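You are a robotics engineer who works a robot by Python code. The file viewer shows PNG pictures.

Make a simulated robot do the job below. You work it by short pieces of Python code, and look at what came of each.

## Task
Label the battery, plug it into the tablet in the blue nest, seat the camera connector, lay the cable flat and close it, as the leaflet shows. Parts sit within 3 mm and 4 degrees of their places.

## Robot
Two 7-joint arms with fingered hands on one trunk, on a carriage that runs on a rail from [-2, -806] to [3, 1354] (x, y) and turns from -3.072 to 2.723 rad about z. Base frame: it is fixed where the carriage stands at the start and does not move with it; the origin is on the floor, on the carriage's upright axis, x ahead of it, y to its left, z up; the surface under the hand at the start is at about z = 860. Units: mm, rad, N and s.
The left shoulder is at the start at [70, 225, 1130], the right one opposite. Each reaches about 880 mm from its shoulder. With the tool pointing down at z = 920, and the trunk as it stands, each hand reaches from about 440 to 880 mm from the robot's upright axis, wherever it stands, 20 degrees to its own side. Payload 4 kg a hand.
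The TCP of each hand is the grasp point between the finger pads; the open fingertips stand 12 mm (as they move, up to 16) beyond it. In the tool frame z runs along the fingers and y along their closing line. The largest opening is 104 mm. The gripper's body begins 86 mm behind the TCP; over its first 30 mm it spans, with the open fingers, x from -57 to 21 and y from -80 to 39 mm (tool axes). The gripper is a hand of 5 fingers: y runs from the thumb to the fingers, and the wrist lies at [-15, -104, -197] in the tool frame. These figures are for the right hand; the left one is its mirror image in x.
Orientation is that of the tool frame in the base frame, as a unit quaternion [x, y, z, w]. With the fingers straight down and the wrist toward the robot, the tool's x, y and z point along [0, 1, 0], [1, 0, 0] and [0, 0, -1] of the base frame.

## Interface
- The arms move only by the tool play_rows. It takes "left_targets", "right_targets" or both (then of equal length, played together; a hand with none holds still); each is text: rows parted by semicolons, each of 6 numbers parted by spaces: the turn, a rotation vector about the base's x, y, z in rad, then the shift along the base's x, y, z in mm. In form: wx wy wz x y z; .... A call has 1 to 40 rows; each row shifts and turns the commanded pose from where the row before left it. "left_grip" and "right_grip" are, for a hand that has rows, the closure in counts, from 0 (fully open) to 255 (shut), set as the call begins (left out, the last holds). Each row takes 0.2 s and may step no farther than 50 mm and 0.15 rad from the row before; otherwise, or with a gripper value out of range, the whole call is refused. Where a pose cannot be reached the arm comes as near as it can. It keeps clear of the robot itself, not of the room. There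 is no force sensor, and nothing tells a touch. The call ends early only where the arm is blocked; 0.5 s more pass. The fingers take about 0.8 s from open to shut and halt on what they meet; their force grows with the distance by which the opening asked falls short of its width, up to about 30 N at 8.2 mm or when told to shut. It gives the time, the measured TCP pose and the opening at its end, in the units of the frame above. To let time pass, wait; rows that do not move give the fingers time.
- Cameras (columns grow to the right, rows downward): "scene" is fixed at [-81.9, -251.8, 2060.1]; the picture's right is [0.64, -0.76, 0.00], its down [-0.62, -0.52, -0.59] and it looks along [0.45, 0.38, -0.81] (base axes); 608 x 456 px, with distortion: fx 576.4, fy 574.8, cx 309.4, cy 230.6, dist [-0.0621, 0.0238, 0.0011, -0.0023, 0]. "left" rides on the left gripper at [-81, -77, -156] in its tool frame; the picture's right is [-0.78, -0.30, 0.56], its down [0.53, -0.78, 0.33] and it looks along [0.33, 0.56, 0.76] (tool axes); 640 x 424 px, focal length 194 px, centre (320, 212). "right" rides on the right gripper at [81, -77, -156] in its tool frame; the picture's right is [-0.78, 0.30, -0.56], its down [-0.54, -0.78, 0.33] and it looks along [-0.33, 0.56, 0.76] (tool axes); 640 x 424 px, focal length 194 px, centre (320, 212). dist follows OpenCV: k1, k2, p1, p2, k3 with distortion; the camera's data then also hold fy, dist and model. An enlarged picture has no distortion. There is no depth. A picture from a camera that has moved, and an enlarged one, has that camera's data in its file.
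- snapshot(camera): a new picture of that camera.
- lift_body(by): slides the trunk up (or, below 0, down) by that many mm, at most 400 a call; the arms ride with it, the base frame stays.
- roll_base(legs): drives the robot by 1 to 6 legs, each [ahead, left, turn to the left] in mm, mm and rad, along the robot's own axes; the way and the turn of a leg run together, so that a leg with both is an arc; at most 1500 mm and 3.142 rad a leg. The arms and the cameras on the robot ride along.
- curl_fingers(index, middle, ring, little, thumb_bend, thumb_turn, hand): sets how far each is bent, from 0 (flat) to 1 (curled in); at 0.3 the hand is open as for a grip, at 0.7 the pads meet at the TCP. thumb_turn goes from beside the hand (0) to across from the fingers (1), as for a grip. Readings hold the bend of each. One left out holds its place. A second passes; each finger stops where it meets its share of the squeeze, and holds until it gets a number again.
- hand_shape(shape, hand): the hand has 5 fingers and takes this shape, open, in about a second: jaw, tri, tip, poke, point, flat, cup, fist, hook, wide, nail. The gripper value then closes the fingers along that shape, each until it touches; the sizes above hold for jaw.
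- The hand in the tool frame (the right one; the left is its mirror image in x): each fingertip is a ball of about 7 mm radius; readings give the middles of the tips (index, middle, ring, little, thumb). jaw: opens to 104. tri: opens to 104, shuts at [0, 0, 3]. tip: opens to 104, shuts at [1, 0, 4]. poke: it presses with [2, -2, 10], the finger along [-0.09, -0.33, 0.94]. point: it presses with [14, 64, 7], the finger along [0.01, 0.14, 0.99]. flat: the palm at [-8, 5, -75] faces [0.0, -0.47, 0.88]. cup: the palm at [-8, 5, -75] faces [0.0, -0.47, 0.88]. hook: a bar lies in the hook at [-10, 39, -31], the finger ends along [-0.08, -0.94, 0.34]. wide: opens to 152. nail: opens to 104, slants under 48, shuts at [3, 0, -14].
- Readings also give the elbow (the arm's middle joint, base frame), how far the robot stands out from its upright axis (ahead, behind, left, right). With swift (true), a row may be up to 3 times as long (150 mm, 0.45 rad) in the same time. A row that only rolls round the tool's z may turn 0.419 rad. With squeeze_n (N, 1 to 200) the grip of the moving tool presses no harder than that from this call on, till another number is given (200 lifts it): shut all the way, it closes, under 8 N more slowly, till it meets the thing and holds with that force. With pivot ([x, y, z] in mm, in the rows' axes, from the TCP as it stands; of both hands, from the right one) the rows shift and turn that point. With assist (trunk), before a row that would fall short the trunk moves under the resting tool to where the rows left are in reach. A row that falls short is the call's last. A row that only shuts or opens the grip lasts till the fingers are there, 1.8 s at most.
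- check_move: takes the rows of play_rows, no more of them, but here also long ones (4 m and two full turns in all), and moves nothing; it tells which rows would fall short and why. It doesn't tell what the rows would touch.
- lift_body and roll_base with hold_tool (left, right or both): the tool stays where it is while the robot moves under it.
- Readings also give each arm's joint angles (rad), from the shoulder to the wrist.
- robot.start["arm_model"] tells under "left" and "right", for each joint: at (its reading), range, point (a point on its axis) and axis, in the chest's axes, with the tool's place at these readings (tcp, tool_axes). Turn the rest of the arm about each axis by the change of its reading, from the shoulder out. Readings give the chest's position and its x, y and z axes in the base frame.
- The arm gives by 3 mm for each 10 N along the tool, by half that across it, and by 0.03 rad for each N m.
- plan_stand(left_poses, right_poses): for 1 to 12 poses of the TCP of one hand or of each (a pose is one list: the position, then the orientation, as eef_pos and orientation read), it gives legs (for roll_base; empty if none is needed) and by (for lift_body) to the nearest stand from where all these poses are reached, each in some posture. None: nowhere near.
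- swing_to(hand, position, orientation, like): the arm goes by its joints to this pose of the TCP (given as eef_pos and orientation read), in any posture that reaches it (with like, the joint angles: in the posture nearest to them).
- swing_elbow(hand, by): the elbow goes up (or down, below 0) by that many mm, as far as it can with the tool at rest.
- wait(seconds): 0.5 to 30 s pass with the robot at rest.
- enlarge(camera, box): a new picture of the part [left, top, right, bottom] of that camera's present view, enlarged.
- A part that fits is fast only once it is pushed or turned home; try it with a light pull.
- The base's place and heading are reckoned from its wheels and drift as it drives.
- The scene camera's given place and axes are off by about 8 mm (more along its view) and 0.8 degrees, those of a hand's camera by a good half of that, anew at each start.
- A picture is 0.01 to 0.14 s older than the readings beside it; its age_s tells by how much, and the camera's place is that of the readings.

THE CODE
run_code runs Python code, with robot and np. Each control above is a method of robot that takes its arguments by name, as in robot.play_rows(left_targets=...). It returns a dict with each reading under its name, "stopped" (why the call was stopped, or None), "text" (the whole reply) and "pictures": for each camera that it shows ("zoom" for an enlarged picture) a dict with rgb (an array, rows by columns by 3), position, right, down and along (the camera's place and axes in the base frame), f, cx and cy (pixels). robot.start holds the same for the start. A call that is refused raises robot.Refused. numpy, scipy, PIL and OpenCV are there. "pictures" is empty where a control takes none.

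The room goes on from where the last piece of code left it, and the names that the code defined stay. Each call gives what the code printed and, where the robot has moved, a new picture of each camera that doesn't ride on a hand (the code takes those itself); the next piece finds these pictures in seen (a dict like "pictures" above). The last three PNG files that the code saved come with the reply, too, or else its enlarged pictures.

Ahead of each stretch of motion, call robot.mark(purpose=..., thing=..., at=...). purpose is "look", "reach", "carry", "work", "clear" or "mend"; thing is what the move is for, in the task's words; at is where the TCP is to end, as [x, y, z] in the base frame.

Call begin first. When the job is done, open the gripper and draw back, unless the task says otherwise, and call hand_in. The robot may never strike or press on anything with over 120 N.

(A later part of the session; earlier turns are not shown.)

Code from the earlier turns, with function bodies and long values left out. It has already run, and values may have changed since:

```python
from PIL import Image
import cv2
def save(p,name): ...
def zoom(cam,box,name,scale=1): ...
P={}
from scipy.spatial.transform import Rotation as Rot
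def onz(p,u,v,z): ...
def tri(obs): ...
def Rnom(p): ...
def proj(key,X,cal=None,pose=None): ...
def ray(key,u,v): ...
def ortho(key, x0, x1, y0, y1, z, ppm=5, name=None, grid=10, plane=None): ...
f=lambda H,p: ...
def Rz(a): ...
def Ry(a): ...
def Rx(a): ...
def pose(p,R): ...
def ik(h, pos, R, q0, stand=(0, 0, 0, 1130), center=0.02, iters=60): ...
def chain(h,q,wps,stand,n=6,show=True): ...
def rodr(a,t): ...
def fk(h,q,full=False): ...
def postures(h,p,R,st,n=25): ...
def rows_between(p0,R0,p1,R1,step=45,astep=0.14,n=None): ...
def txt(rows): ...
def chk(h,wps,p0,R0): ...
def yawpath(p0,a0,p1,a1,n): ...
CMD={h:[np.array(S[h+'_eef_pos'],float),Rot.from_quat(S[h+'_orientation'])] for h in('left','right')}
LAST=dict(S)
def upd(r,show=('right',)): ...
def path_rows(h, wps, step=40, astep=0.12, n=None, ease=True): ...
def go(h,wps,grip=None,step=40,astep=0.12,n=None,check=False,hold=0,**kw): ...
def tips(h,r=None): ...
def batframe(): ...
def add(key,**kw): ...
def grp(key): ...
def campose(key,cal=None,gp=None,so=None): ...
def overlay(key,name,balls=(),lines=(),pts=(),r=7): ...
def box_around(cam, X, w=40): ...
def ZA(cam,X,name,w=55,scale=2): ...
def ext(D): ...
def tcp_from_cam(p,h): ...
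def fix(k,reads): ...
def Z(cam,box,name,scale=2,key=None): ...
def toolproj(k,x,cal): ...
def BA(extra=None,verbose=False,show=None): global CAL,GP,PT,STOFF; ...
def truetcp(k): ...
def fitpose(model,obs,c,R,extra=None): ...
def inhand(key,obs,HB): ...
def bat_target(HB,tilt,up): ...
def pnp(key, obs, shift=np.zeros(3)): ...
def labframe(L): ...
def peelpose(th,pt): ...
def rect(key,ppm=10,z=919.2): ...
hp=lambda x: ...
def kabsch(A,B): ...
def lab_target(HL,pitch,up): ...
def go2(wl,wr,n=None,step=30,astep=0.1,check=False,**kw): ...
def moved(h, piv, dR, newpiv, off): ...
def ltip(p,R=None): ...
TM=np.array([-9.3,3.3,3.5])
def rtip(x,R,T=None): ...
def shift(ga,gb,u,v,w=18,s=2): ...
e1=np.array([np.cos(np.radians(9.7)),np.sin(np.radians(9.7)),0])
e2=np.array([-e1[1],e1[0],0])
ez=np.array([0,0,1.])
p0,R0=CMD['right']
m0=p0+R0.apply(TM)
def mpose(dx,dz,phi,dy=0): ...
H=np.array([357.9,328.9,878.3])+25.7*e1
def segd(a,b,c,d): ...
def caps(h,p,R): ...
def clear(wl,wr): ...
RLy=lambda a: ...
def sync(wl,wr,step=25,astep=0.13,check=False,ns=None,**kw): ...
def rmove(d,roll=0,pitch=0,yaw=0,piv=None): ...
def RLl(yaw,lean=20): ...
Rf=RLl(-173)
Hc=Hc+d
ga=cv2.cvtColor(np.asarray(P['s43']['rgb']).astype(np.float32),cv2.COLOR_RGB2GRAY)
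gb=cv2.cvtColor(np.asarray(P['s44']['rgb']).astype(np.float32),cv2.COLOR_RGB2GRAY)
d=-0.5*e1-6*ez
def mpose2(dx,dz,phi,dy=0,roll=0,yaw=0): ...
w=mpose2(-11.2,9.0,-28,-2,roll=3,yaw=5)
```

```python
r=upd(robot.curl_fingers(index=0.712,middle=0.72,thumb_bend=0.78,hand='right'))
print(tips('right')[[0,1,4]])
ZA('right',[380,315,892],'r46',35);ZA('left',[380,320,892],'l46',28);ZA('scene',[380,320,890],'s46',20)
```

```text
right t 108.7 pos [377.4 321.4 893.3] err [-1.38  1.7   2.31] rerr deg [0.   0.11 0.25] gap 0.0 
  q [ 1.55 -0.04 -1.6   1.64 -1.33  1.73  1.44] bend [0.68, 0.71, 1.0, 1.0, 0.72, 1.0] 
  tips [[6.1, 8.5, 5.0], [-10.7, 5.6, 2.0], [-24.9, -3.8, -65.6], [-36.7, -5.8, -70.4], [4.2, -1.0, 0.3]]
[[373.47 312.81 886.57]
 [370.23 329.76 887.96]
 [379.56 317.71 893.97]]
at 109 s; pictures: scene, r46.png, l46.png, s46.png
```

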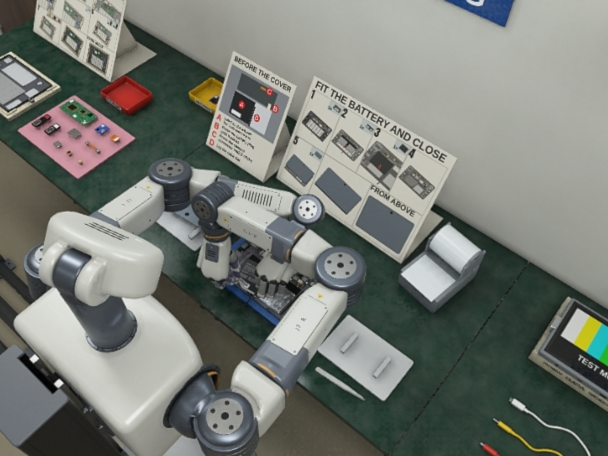

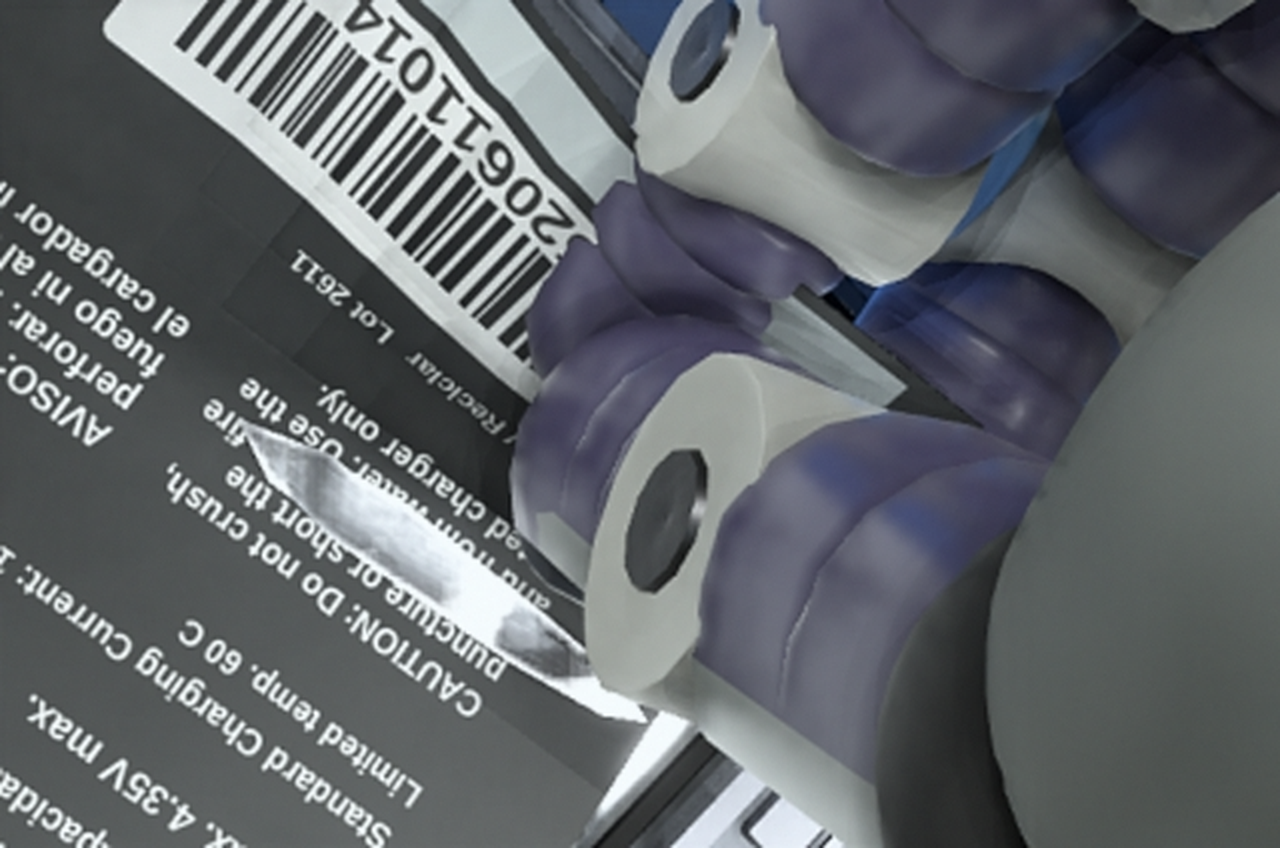

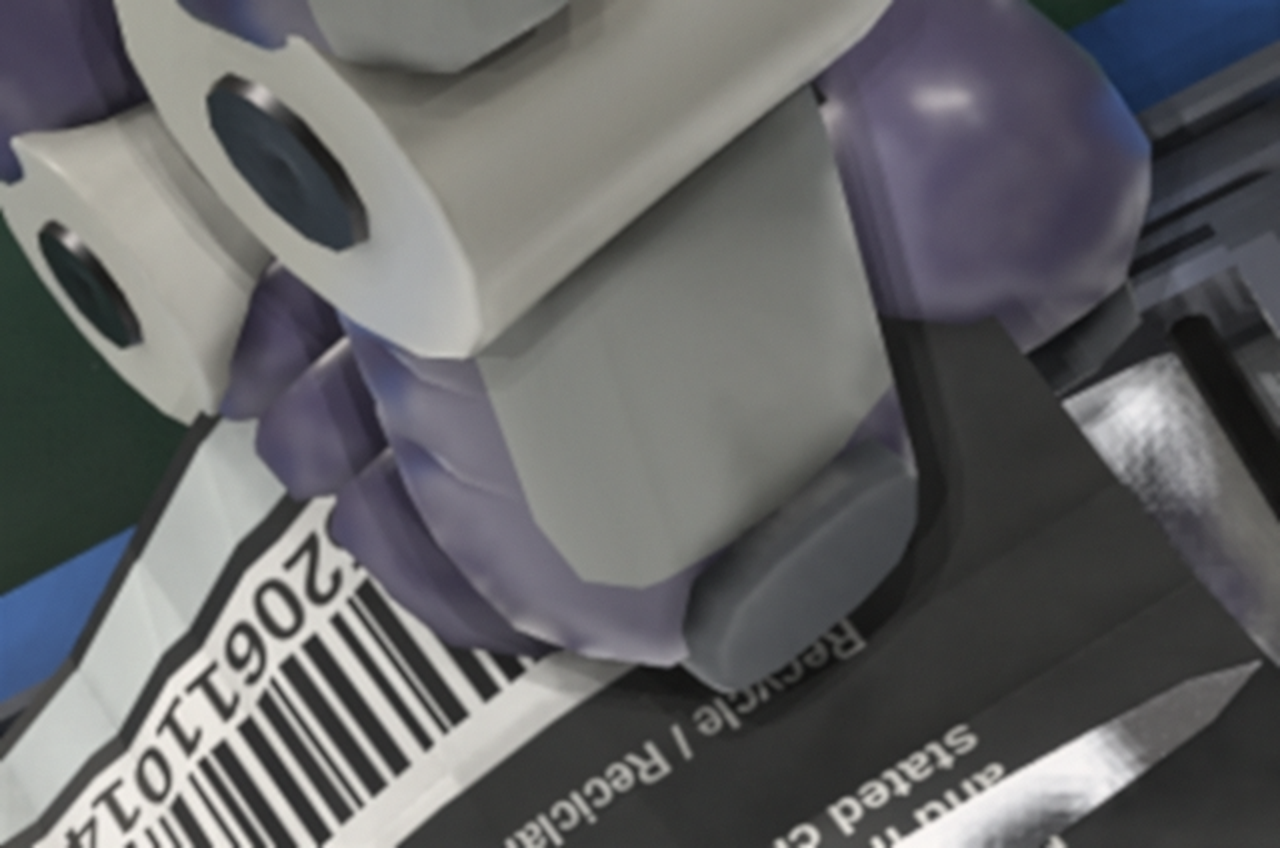

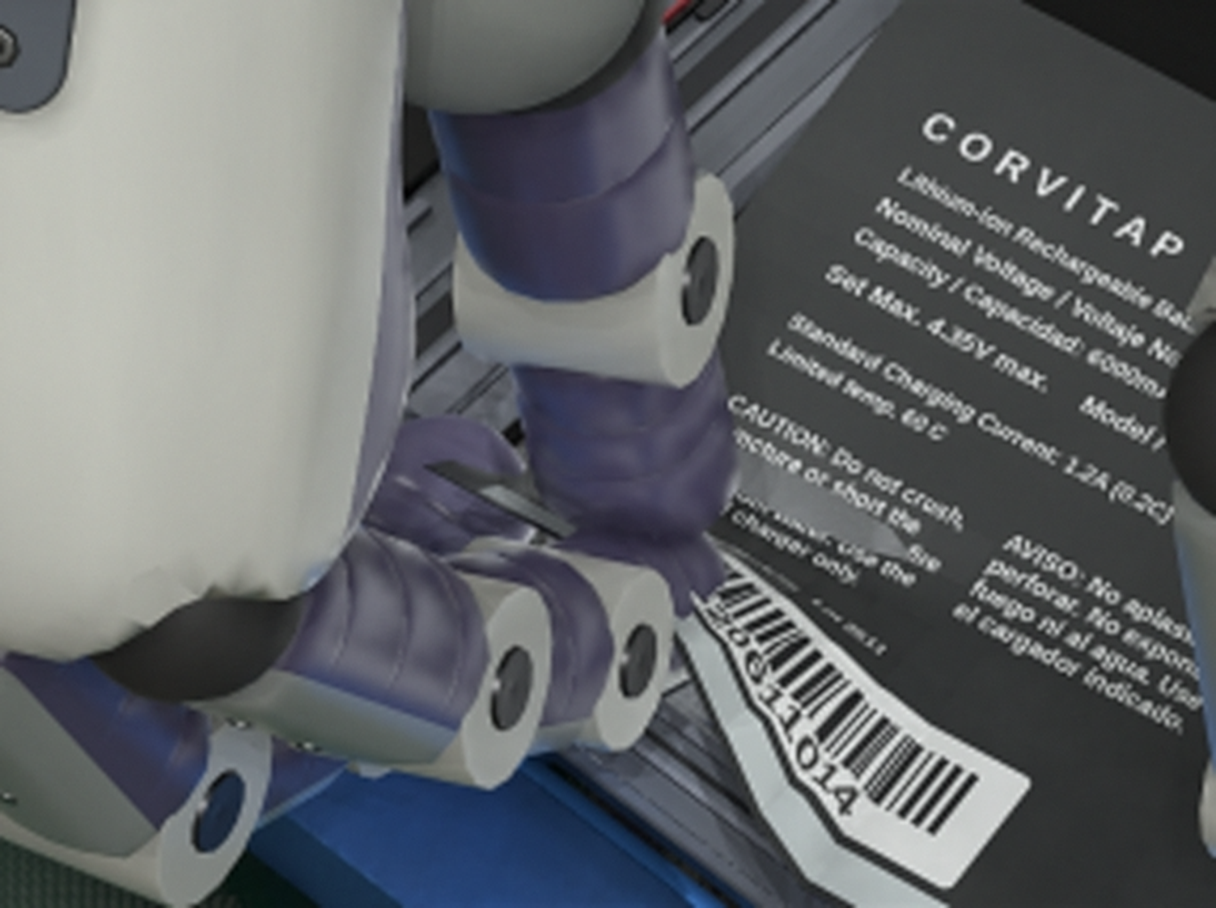

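```python
robot.mark(purpose='mend',thing='label',at=[384,321,902])
p,R=CMD['right'];CMD0=[p.copy(),R]
pin=np.array([376.5,315.3,890.3])
offR=np.array([0.5,-1.5,1.5])
base=p+np.array([-1.9,3.0,0.8])
def pull(d,roll=0,pitch=0,yaw=0):
    dR=Rz(yaw)*Rot.from_rotvec(np.radians(roll)*e1)*Rot.from_rotvec(np.radians(pitch)*e2)
    return (dR.apply(base+offR-pin)+pin+np.array(d,float)-offR,dR*CMD0[1])
r=go('right',[pull(3.5*e1+2.5*ez,roll=1),pull(6*e1+8.8*ez,roll=6,pitch=3)],n=5)
print(LAST['left_eef_pos'],LAST['left_fingertips'][0])
ZA('right',[400,295,885],'r47',60);ZA('left',[385,290,885],'l47',70);ZA('scene',[395,280,885],'s47',45)
```

```text
right t 110.2 pos [382.1 321.9 900.2] err [-0.9  -1.5  -0.86] rerr deg [-0.03  0.1   0.25] gap 0.0 
  q [ 1.52  0.01 -1.55  1.64 -1.31  1.7   1.37] bend [0.67, 0.71, 1.0, 1.0, 0.72, 1.0] 
  tips [[6.9, 8.7, 5.8], [-6.5, 6.3, 1.6], [-24.9, -3.8, -65.6], [-36.7, -5.8, -70.4], [4.4, -2.6, 1.2]]
[383.6, 236.2, 887.7] [-1.6, 2.7, 2.8]
at 110 s; pictures: scene, r47.png, l47.png, s47.png
```

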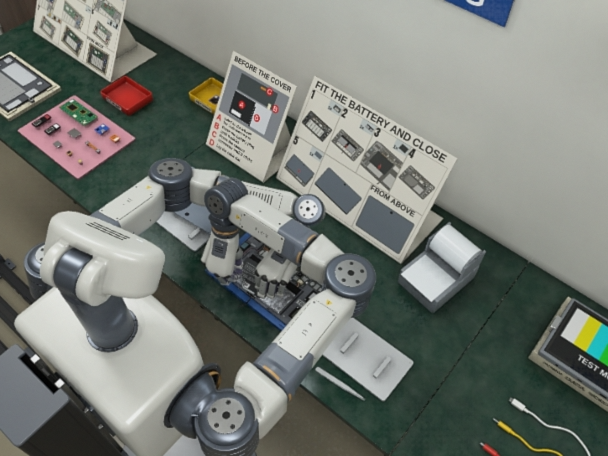

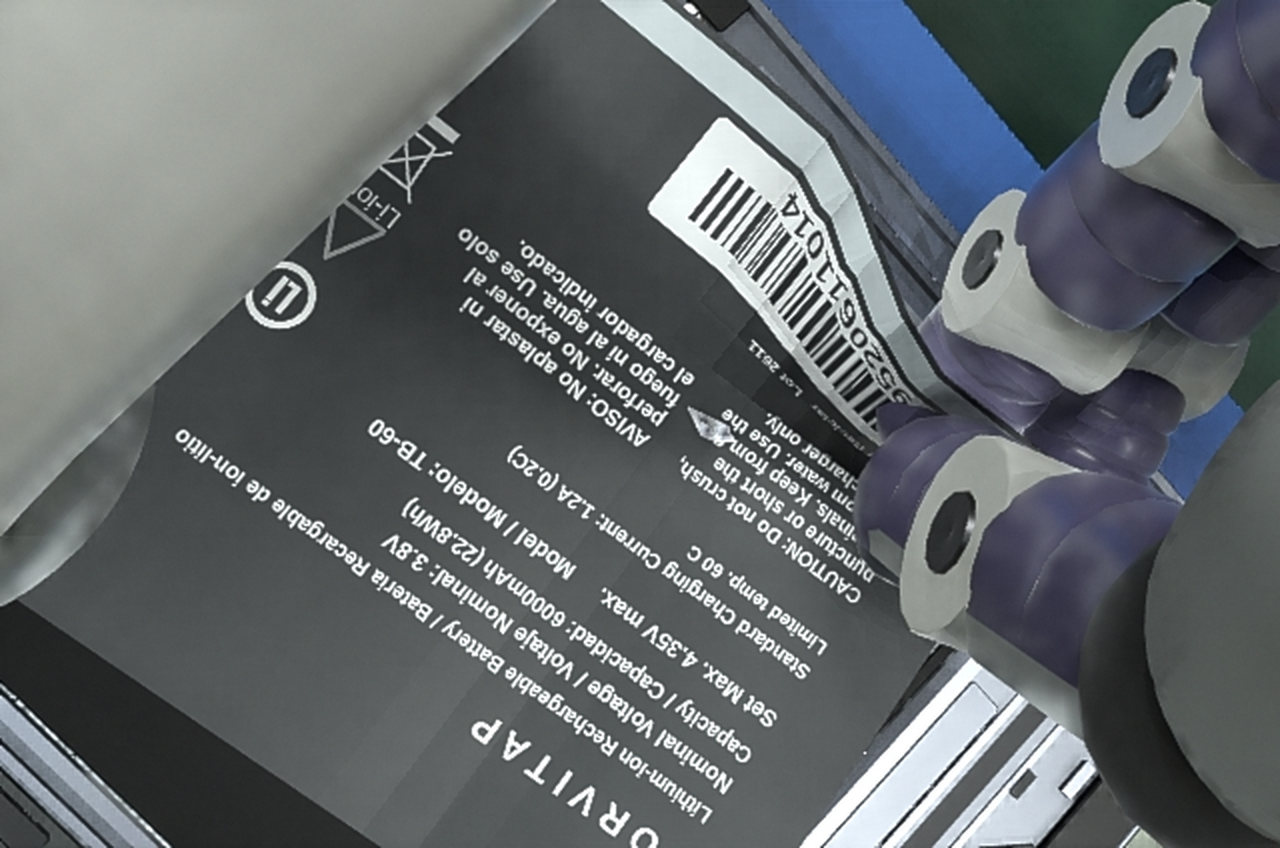

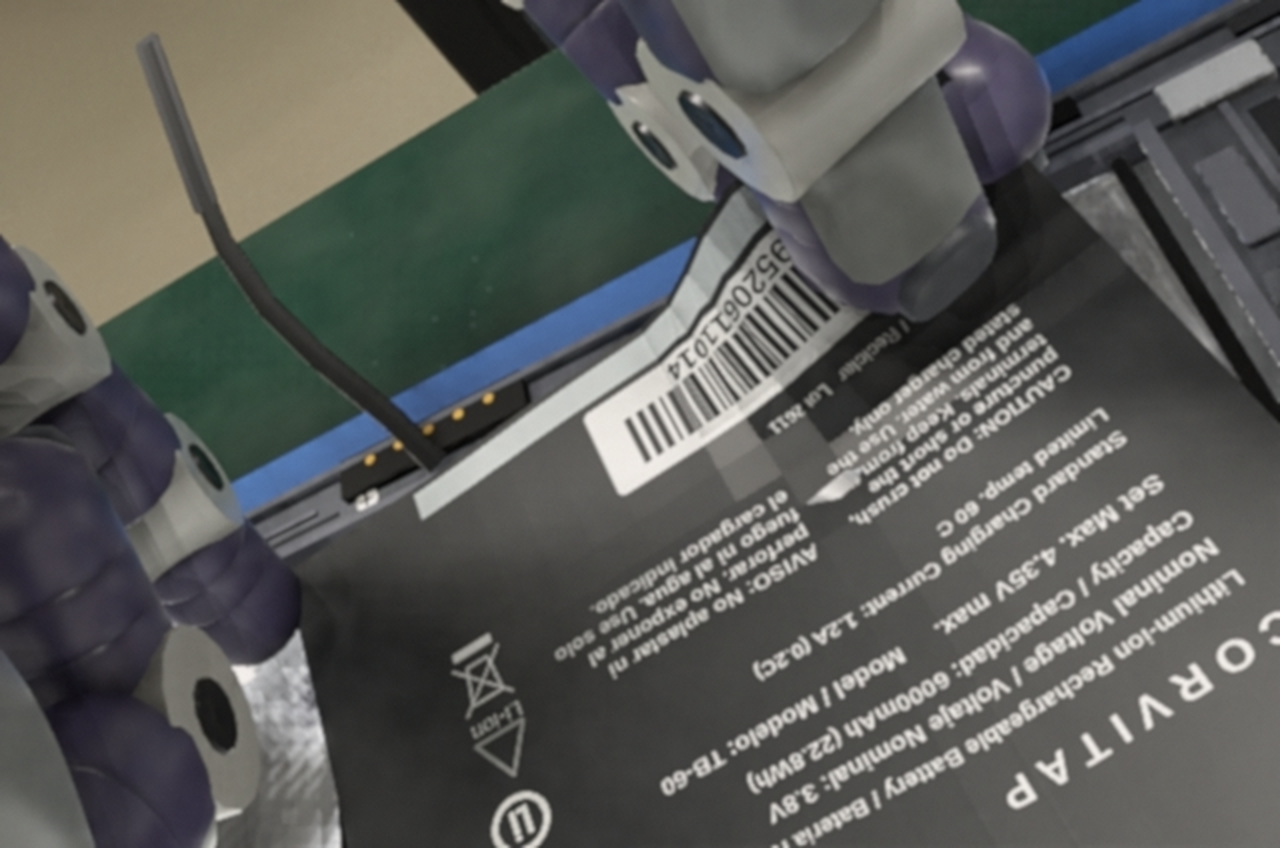

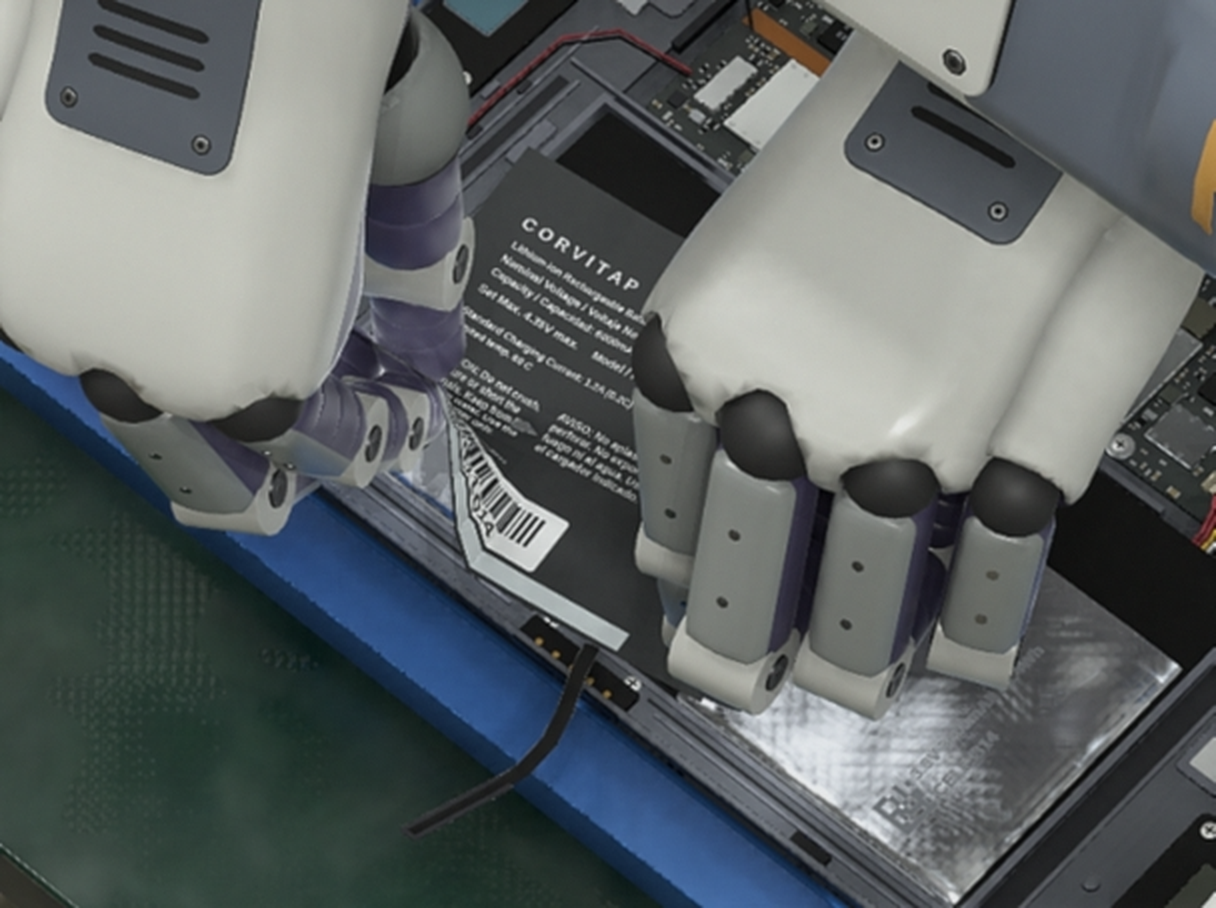

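```python
def G(k): return cv2.cvtColor(np.asarray(P[k]['rgb']).astype(np.float32),cv2.COLOR_RGB2GRAY)
def shift2(ga,gb,u,v,w=12,m=16,s=2):
    u,v=u//s,v//s
    ga=cv2.copyMakeBorder(ga,40,40,40,40,cv2.BORDER_REPLICATE);gb=cv2.copyMakeBorder(gb,40,40,40,40,cv2.BORDER_REPLICATE);u+=40;v+=40
    T=ga[v-w:v+w,u-w:u+w];S=gb[v-w-m:v+w+m,u-w-m:u+w+m]
    T4=cv2.resize(T,None,fx=4,fy=4,interpolation=cv2.INTER_CUBIC);S4=cv2.resize(S,None,fx=4,fy=4,interpolation=cv2.INTER_CUBIC)
    mm=cv2.matchTemplate(S4,T4,cv2.TM_CCOEFF_NORMED);_,mx,_,l=cv2.minMaxLoc(mm)
    return np.array([l[0]/4-m,l[1]/4-m])*s,round(mx,2)
a,b=G('l43'),G('l47');sa,sb=G('s43'),G('s47')
print('ref',shift2(a,b,475,405),shift2(a,b,1190,80),shift2(a,b,365,497),shift2(sa,sb,555,650),shift2(sa,sb,632,682))
for n,(u,v) in dict(Li=(525,815),bin=(485,670),AV=(800,545),el=(775,492),TB=(690,770),bc=(630,440),stR=(425,500),P=(1025,780),O=(1250,650),Lim=(1105,420),Set=(1160,490),Cap=(1190,520),C60=(955,520)).items():
    X=onz('l43',u,v,878.3);dl,m=shift2(a,b,u,v);us=proj('s43',X)
    try: ds,m2=shift2(sa,sb,int(us[0]),int(us[1]),w=8,m=8)
    except: ds,m2=np.zeros(2),0
    Jl=np.array([proj('l43',X+e)-proj('l43',X) for e in np.eye(3)]).T;Js=np.array([proj('s43',X+e)-proj('s43',X) for e in np.eye(3)]).T
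    print(n,X.round(0),dl,m,ds,m2,np.linalg.lstsq(np.r_[Jl,Js],np.r_[dl,ds],rcond=None)[0].round(2))
```

```text
ref (array([0.5, 2.5]), 0.97) (array([-1.,  1.]), 1.0) (array([1. , 2.5]), 0.99) (array([0. , 0.5]), 0.85) (array([0., 1.]), 0.98)
Li [415. 267. 878.] [-4.5  7.5] 0.99 [-1.5 -9. ] 0.96 [1.22 0.24 1.21]
bin [398. 265. 878.] [-2.  7.] 0.99 [3.  5.5] 0.81 [-0.07 -0.8  -0.92]
AV [399. 298. 878.] [-1.  10.5] 0.98 [ 5.5 -2. ] 0.97 [ 0.96 -0.39 -0.09]
el [392. 297. 878.] [ 0. 10.] 0.98 [ 5. -2.] 0.91 [ 0.94 -0.32 -0.16]
TB [416. 283. 878.] [-4.5  9.5] 0.99 [ 4.5 -2.5] 1.0 [ 0.85 -0.46  0.25]
bc [378. 285. 878.] [1. 9.] 0.99 [ 4.  -2.5] 0.99 [ 0.95 -0.17 -0.22]
stR [373. 260. 878.] [1. 6.] 1.0 [ 2.  -1.5] 1.0 [ 0.61 -0.06 -0.25]
P [428. 309. 878.] [-5. 15.] 0.99 [ 7.5 -1.5] 0.98 [ 1.03 -0.73  0.04]
O [424. 327. 878.] [-13.5   5.5] 0.98 [ 8.5 -8. ] 0.93 [ 1.3  -0.86  2.05]
Lim [400. 325. 878.] [-11.5  -0.5] 0.97 [16. -4.] 0.47 [ 1.21 -0.9   1.87]
Set [408. 327. 878.] [-13.    0.5] 0.98 [ 8.  -9.5] 0.71 [ 1.34 -0.73  2.39]
Cap [412. 328. 878.] [-13.5   1. ] 0.98 [ 7.5 -9.5] 0.98 [ 1.31 -0.75  2.39]
C60 [403. 311. 878.] [-4.   9.5] 0.97 [ 6.5 -5. ] 0.93 [ 1.23 -0.47  0.65]
at 110 s; pictures: none, as the robot has not moved
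```

```python
Hx=H-29.3*e2+1.0*e1   # hinge between left and middle column
def pull2(roll,d,pitch=0):
    dR=Rot.from_rotvec(np.radians(roll)*e1)*Rot.from_rotvec(np.radians(pitch)*e2)
    return moved('right',Hx,dR,Hx+np.array(d,float),offR)
for roll in (0,8,12,16,20):
    w=pull2(roll,2.5*ez);print(roll,w[0].round(1),clear(CMD['left'],w))
    r_=go('right',[w],check=True,n=4)
print(LAST['right_elbow'],LAST['left_elbow'])
```

```text
0 [383.  323.4 903.6] [(43, 'idx2', 'idx2'), (45, 'idx', 'idx2'), (45, 'idx2', 'idx')]
4 rows: every row is in reach
right fingertips at the last pose, as now bent (base frame): [[379.0, 313.0, 897.0], [376.0, 327.0, 901.0], [359.0, 344.0, 968.0], [356.0, 355.0, 972.0], [387.0, 318.0, 905.0]]
8 [383.6 319.9 905.8] [(34, 'palmA', 'th2'), (34, 'wr', 'cam'), (35, 'palmA', 'palmA')]
4 rows: every row is in reach
right fingertips at the last pose, as now bent (base frame): [[379.0, 311.0, 899.0], [377.0, 324.0, 904.0], [361.0, 331.0, 973.0], [358.0, 342.0, 979.0], [387.0, 315.0, 906.0]]
12 [383.9 318.  906.8] [(27, 'palmA', 'th2'), (29, 'palmA', 'palmA'), (29, 'wr', 'cam')]
4 rows: every row is in reach
right fingertips at the last pose, as now bent (base frame): [[379.0, 310.0, 899.0], [377.0, 323.0, 906.0], [362.0, 325.0, 975.0], [360.0, 335.0, 981.0], [388.0, 313.0, 907.0]]
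16 [384.2 316.1 907.6] [(20, 'palmA', 'th2'), (23, 'palmA', 'palmA'), (25, 'idx2', 'palmA')]
4 rows: every row is in reach
right fingertips at the last pose, as now bent (base frame): [[379.0, 309.0, 900.0], [378.0, 321.0, 907.0], [363.0, 318.0, 976.0], [361.0, 329.0, 984.0], [388.0, 311.0, 908.0]]
20 [384.6 314.1 908.3] [(13, 'palmA', 'th2'), (17, 'palmA', 'palmA'), (19, 'idx2', 'palmA')]
4 rows: every row is in reach
right fingertips at the last pose, as now bent (base frame): [[380.0, 307.0, 900.0], [378.0, 319.0, 908.0], [365.0, 312.0, 977.0], [362.0, 321.0, 985.0], [388.0, 309.0, 908.0]]
[407.5, 32.7, 1111.8] [395.8, 522.2, 1049.7]
at 110 s; pictures: scene
```

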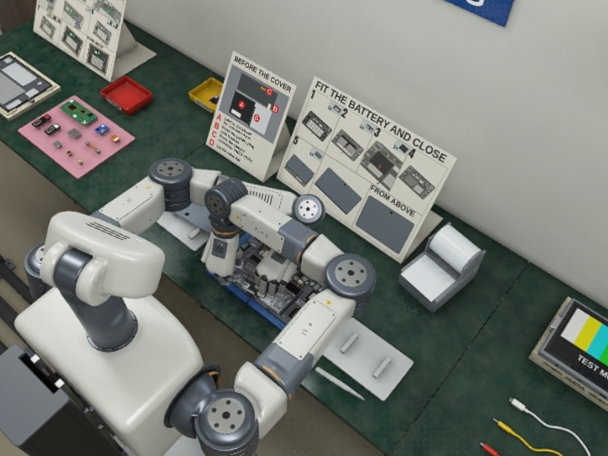

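```python
robot.mark(purpose='mend',thing='label',at=[384,318,906])
r=go('right',[pull2(10,2.8*ez-0.5*e2)],n=4);Hx=Hx+2.8*ez-0.5*e2
print(LAST['left_eef_pos'],LAST['left_fingertips'][0])
ZA('right',[400,295,885],'r48',60);ZA('left',[385,290,885],'l48',70);ZA('scene',[395,280,885],'s48',45)
```

```text
right t 111.6 pos [384.4 316.1 904.9] err [ 0.56 -2.39 -1.73] rerr deg [0.07 0.2  0.32] gap 0.0 
  q [ 1.48  0.14 -1.48  1.73 -1.32  1.61  1.3 ] bend [0.67, 0.71, 1.0, 1.0, 0.72, 1.0] 
  tips [[6.9, 8.7, 5.8], [-5.9, 6.2, 1.3], [-24.9, -3.8, -65.6], [-36.7, -5.8, -70.4], [5.5, -2.1, 0.9]]
[382.4, 235.2, 888.0] [-2.3, -0.8, 3.2]
at 112 s; pictures: scene, r48.png, l48.png, s48.png
```

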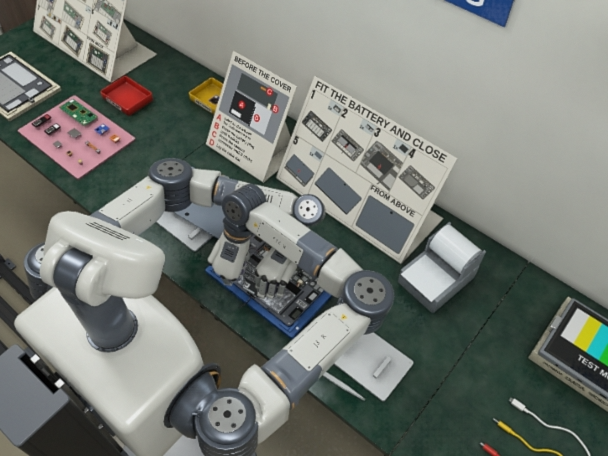

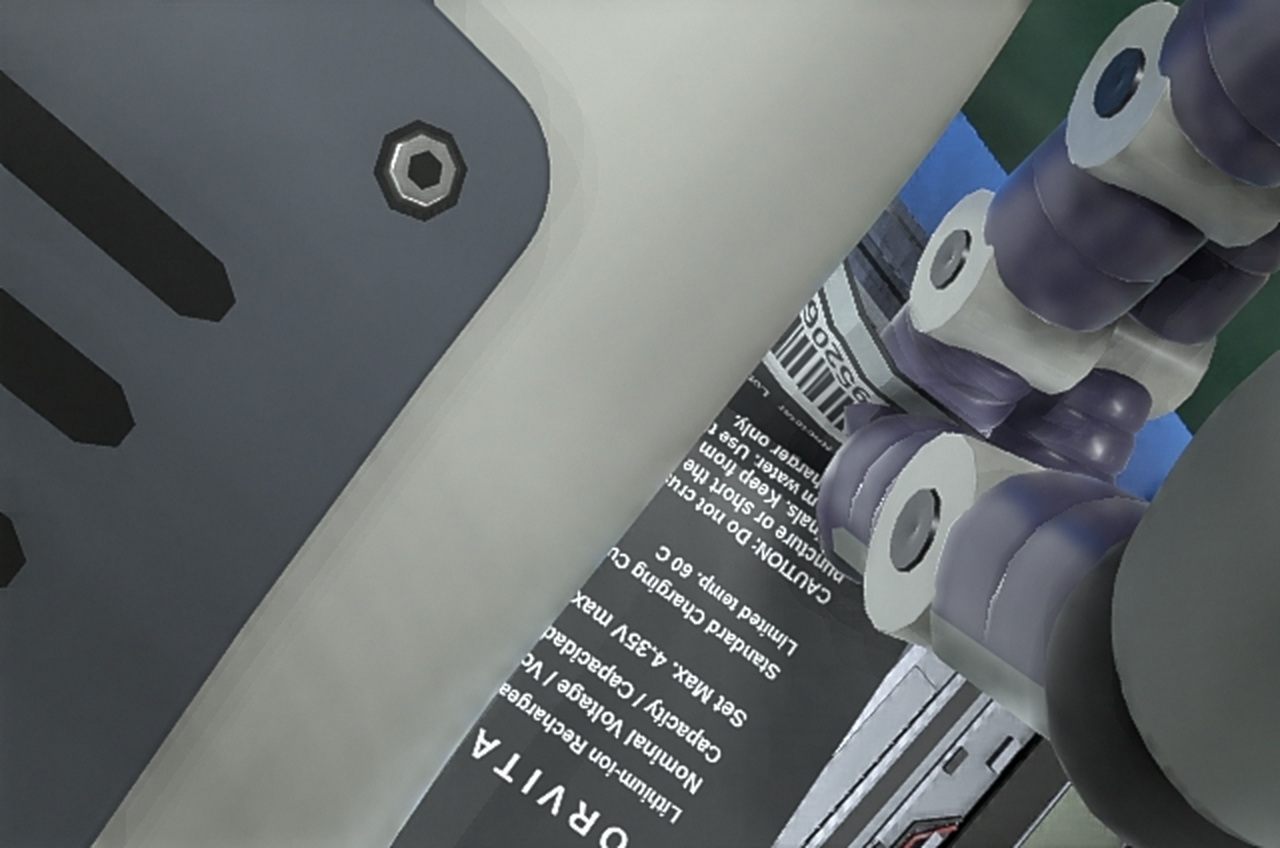

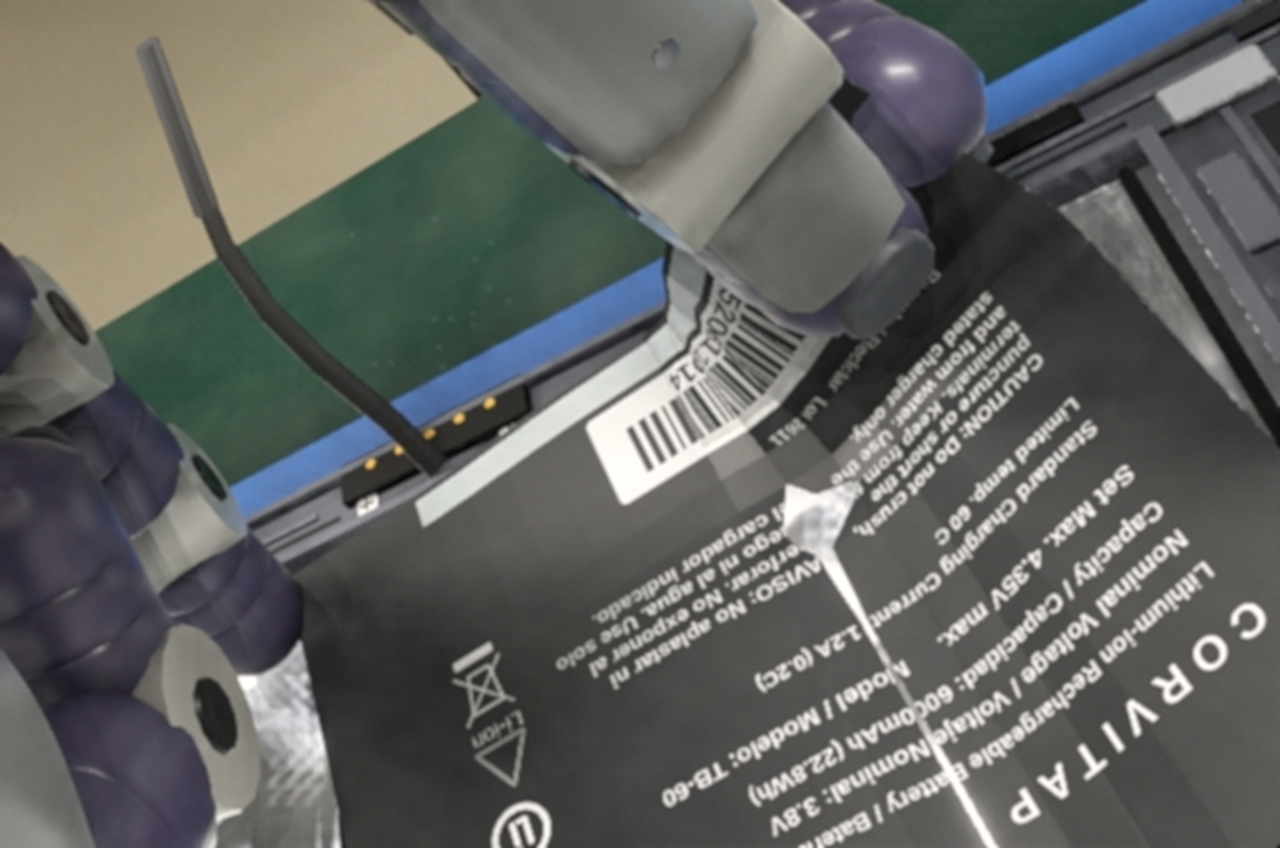

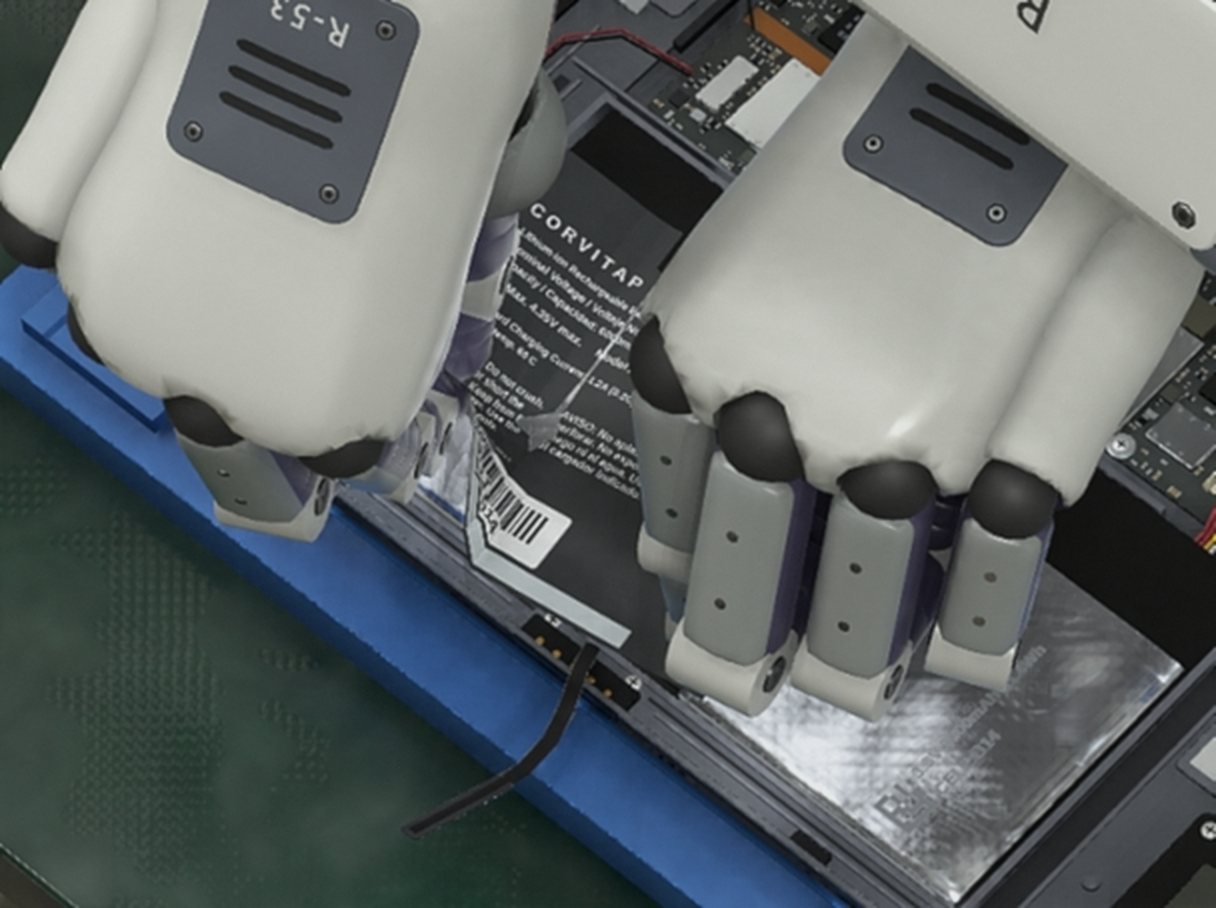

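```python
for k in ('47','48'):
    a,b=G('l43'),G('l'+k);sa,sb=G('s43'),G('s'+k)
    print(k,'ref',shift2(a,b,475,405),shift2(a,b,1190,80),shift2(a,b,365,497),shift2(sa,sb,555,650),shift2(sa,sb,632,682))
    for n,(u,v) in dict(Li=(525,815),bin=(485,670),TB=(690,770),bc=(630,440),stR=(425,500),batNL=(1118,165)).items():
        X=onz('l43',u,v,878.3);dl,m=shift2(a,b,u,v)
        print(n,X.round(0),dl,m,(onz('l43',u+dl[0],v+dl[1],878.3)-X).round(2))
    for n,(u,v) in dict(qr=(900,810),cNR=(955,895),cFR=(1172,662),bFL=(607,115),bc=(520,530),stR=(615,640)).items():
        if n=='bFL': continue
        X=onz('s43',u,v,878.3);dl,m=shift2(sa,sb,u,v,w=8,m=8)
        print(' s',n,X.round(0),dl,m,(onz('s43',u+dl[0],v+dl[1],878.3)-X).round(2))
ZA('left',[420,250,878],'l48z',30);ZA('left',[380,330,880],'l48y',20)
```

```text
47 ref (array([0.5, 2.5]), 0.97) (array([-1.,  1.]), 1.0) (array([1. , 2.5]), 0.99) (array([0. , 0.5]), 0.85) (array([0., 1.]), 0.98)
Li [415. 267. 878.] [-4.5  7.5] 0.99 [ 0.56 -0.56  0.  ]
bin [398. 265. 878.] [-2.  7.] 0.99 [ 0.69 -0.32  0.  ]
TB [416. 283. 878.] [-4.5  9.5] 0.99 [ 0.71 -0.59  0.  ]
bc [378. 285. 878.] [1. 9.] 0.99 [ 1.18 -0.11  0.  ]
stR [373. 260. 878.] [1. 6.] 1.0 [0.89 0.04 0.  ]
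batNL [374. 336. 878.] [1.5 7.5] 0.93 [ 0.93 -0.21  0.  ]
 s qr [379. 200. 878.] [0. 2.] 0.99 [-0.29 -0.26  0.  ]
 s cNR [373. 182. 878.] [-0.5  2. ] 0.99 [-0.34 -0.19 -0.  ]
 s cFR [431. 183. 878.] [1.  3.5] 0.98 [-0.42 -0.58  0.  ]
 s bc [378. 287. 878.] [ 4.  -2.5] 0.99 [ 0.82 -0.18  0.  ]
 s stR [373. 259. 878.] [ 2.  -1.5] 0.99 [ 0.44 -0.06  0.  ]
48 ref (array([1.5, 7. ]), 0.96) (array([0. , 6.5]), 1.0) (array([1.5, 7. ]), 0.99) (array([1. , 0.5]), 0.81) (array([0.5, 0. ]), 0.97)
Li [415. 267. 878.] [-4.  18.5] 0.9 [ 1.63 -0.66  0.  ]
bin [398. 265. 878.] [-1. 16.] 0.99 [ 1.74 -0.34  0.  ]
TB [416. 283. 878.] [-3.5 21.5] 0.99 [ 1.82 -0.73  0.  ]
bc [378. 285. 878.] [ 3.5 18. ] 0.99 [ 2.43 -0.07  0.  ]
stR [373. 260. 878.] [ 3. 13.] 0.99 [1.97 0.19 0.  ]
batNL [374. 336. 878.] [ 7.  16.5] 0.89 [ 2.24 -0.21  0.  ]
 s qr [379. 200. 878.] [1.  0.5] 0.98 [ 0.04 -0.19  0.  ]
 s cNR [373. 182. 878.] [0. 1.] 0.99 [-0.14 -0.13  0.  ]
 s cFR [431. 183. 878.] [2.5 3. ] 0.96 [-0.17 -0.71  0.  ]
 s bc [378. 287. 878.] [ 7.  -5.5] 0.99 [ 1.6  -0.17  0.  ]
 s stR [373. 259. 878.] [ 4.5 -4. ] 0.99 [ 1.08 -0.05  0.  ]
at 112 s; pictures: l48z.png, l48y.png
```

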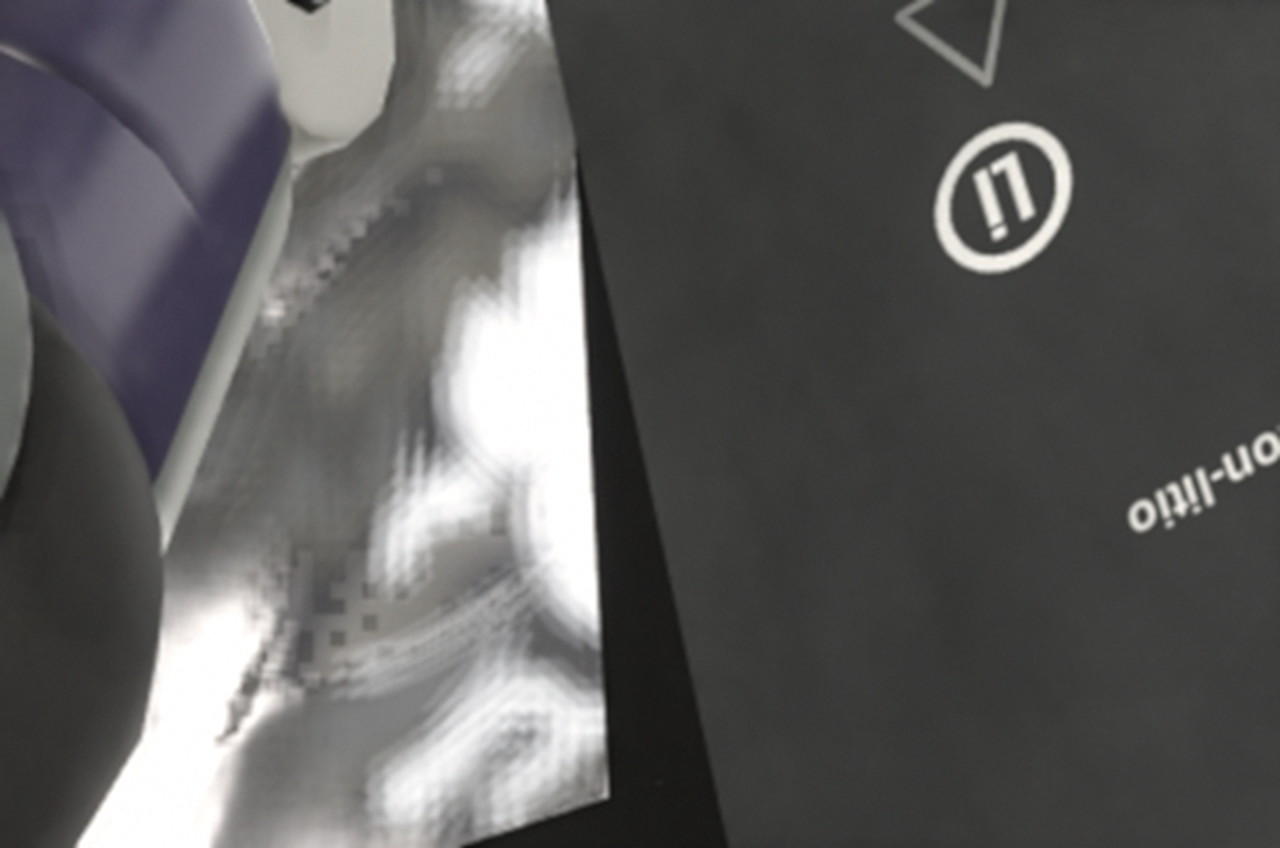

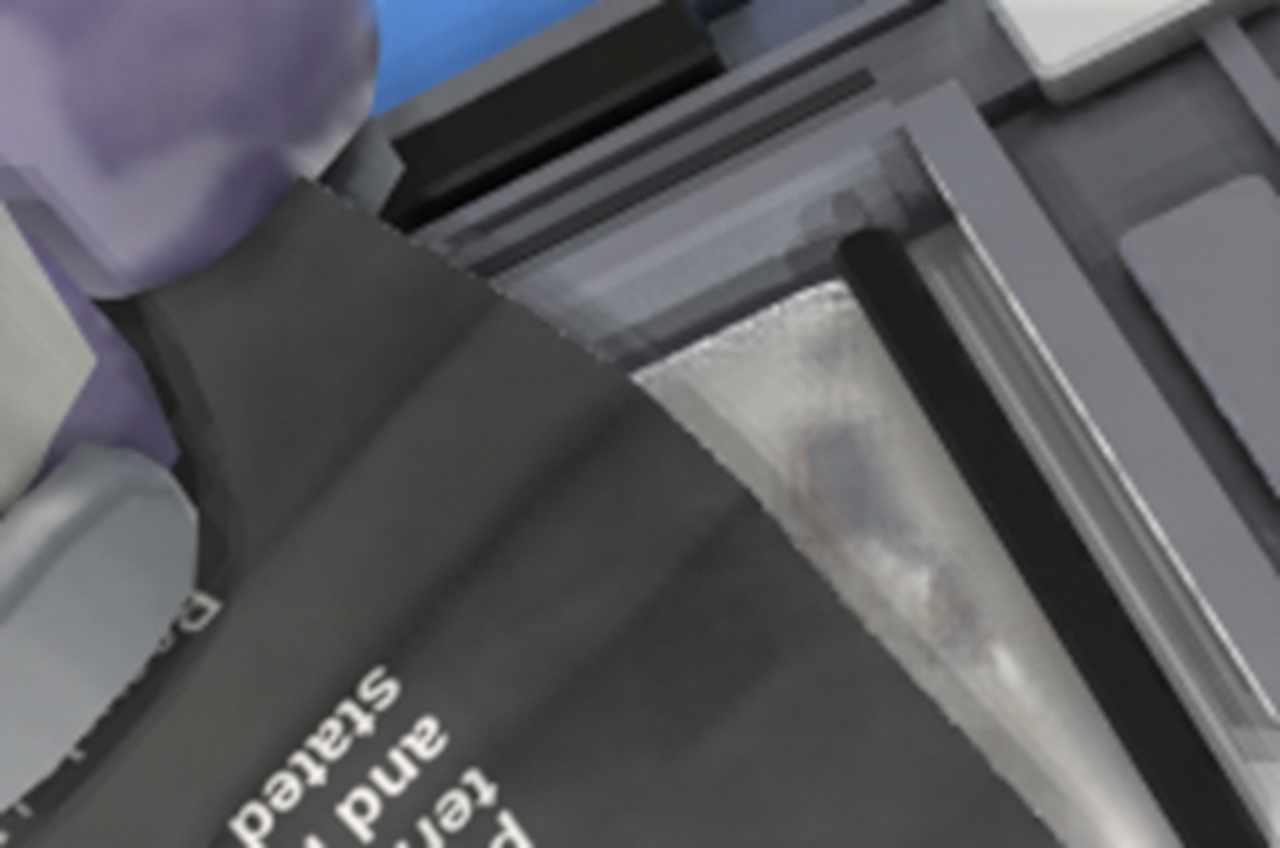

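```python
def show(keys,name,w=640):
    ims=[Image.fromarray(np.asarray(P[k]['rgb']).astype(np.uint8)) for k in keys]
    ims=[im.resize((w,int(im.height*w/im.width)),Image.LANCZOS) for im in ims]
    h=max(i.height for i in ims);o=Image.new('RGB',(2*w,h*((len(ims)+1)//2)))
    for i,im in enumerate(ims): o.paste(im,((i%2)*w,(i//2)*h))
    o.save(name+'.png')
show(['s28','r28b','s29','s30'],'h1');show(['r23_lab','r24_lab','r25_lab','s23'],'h2');show(['r29','r30','s29z','r29z'],'h3')
```

```text
at 112 s; pictures: h1.png, h2.png, h3.png
```

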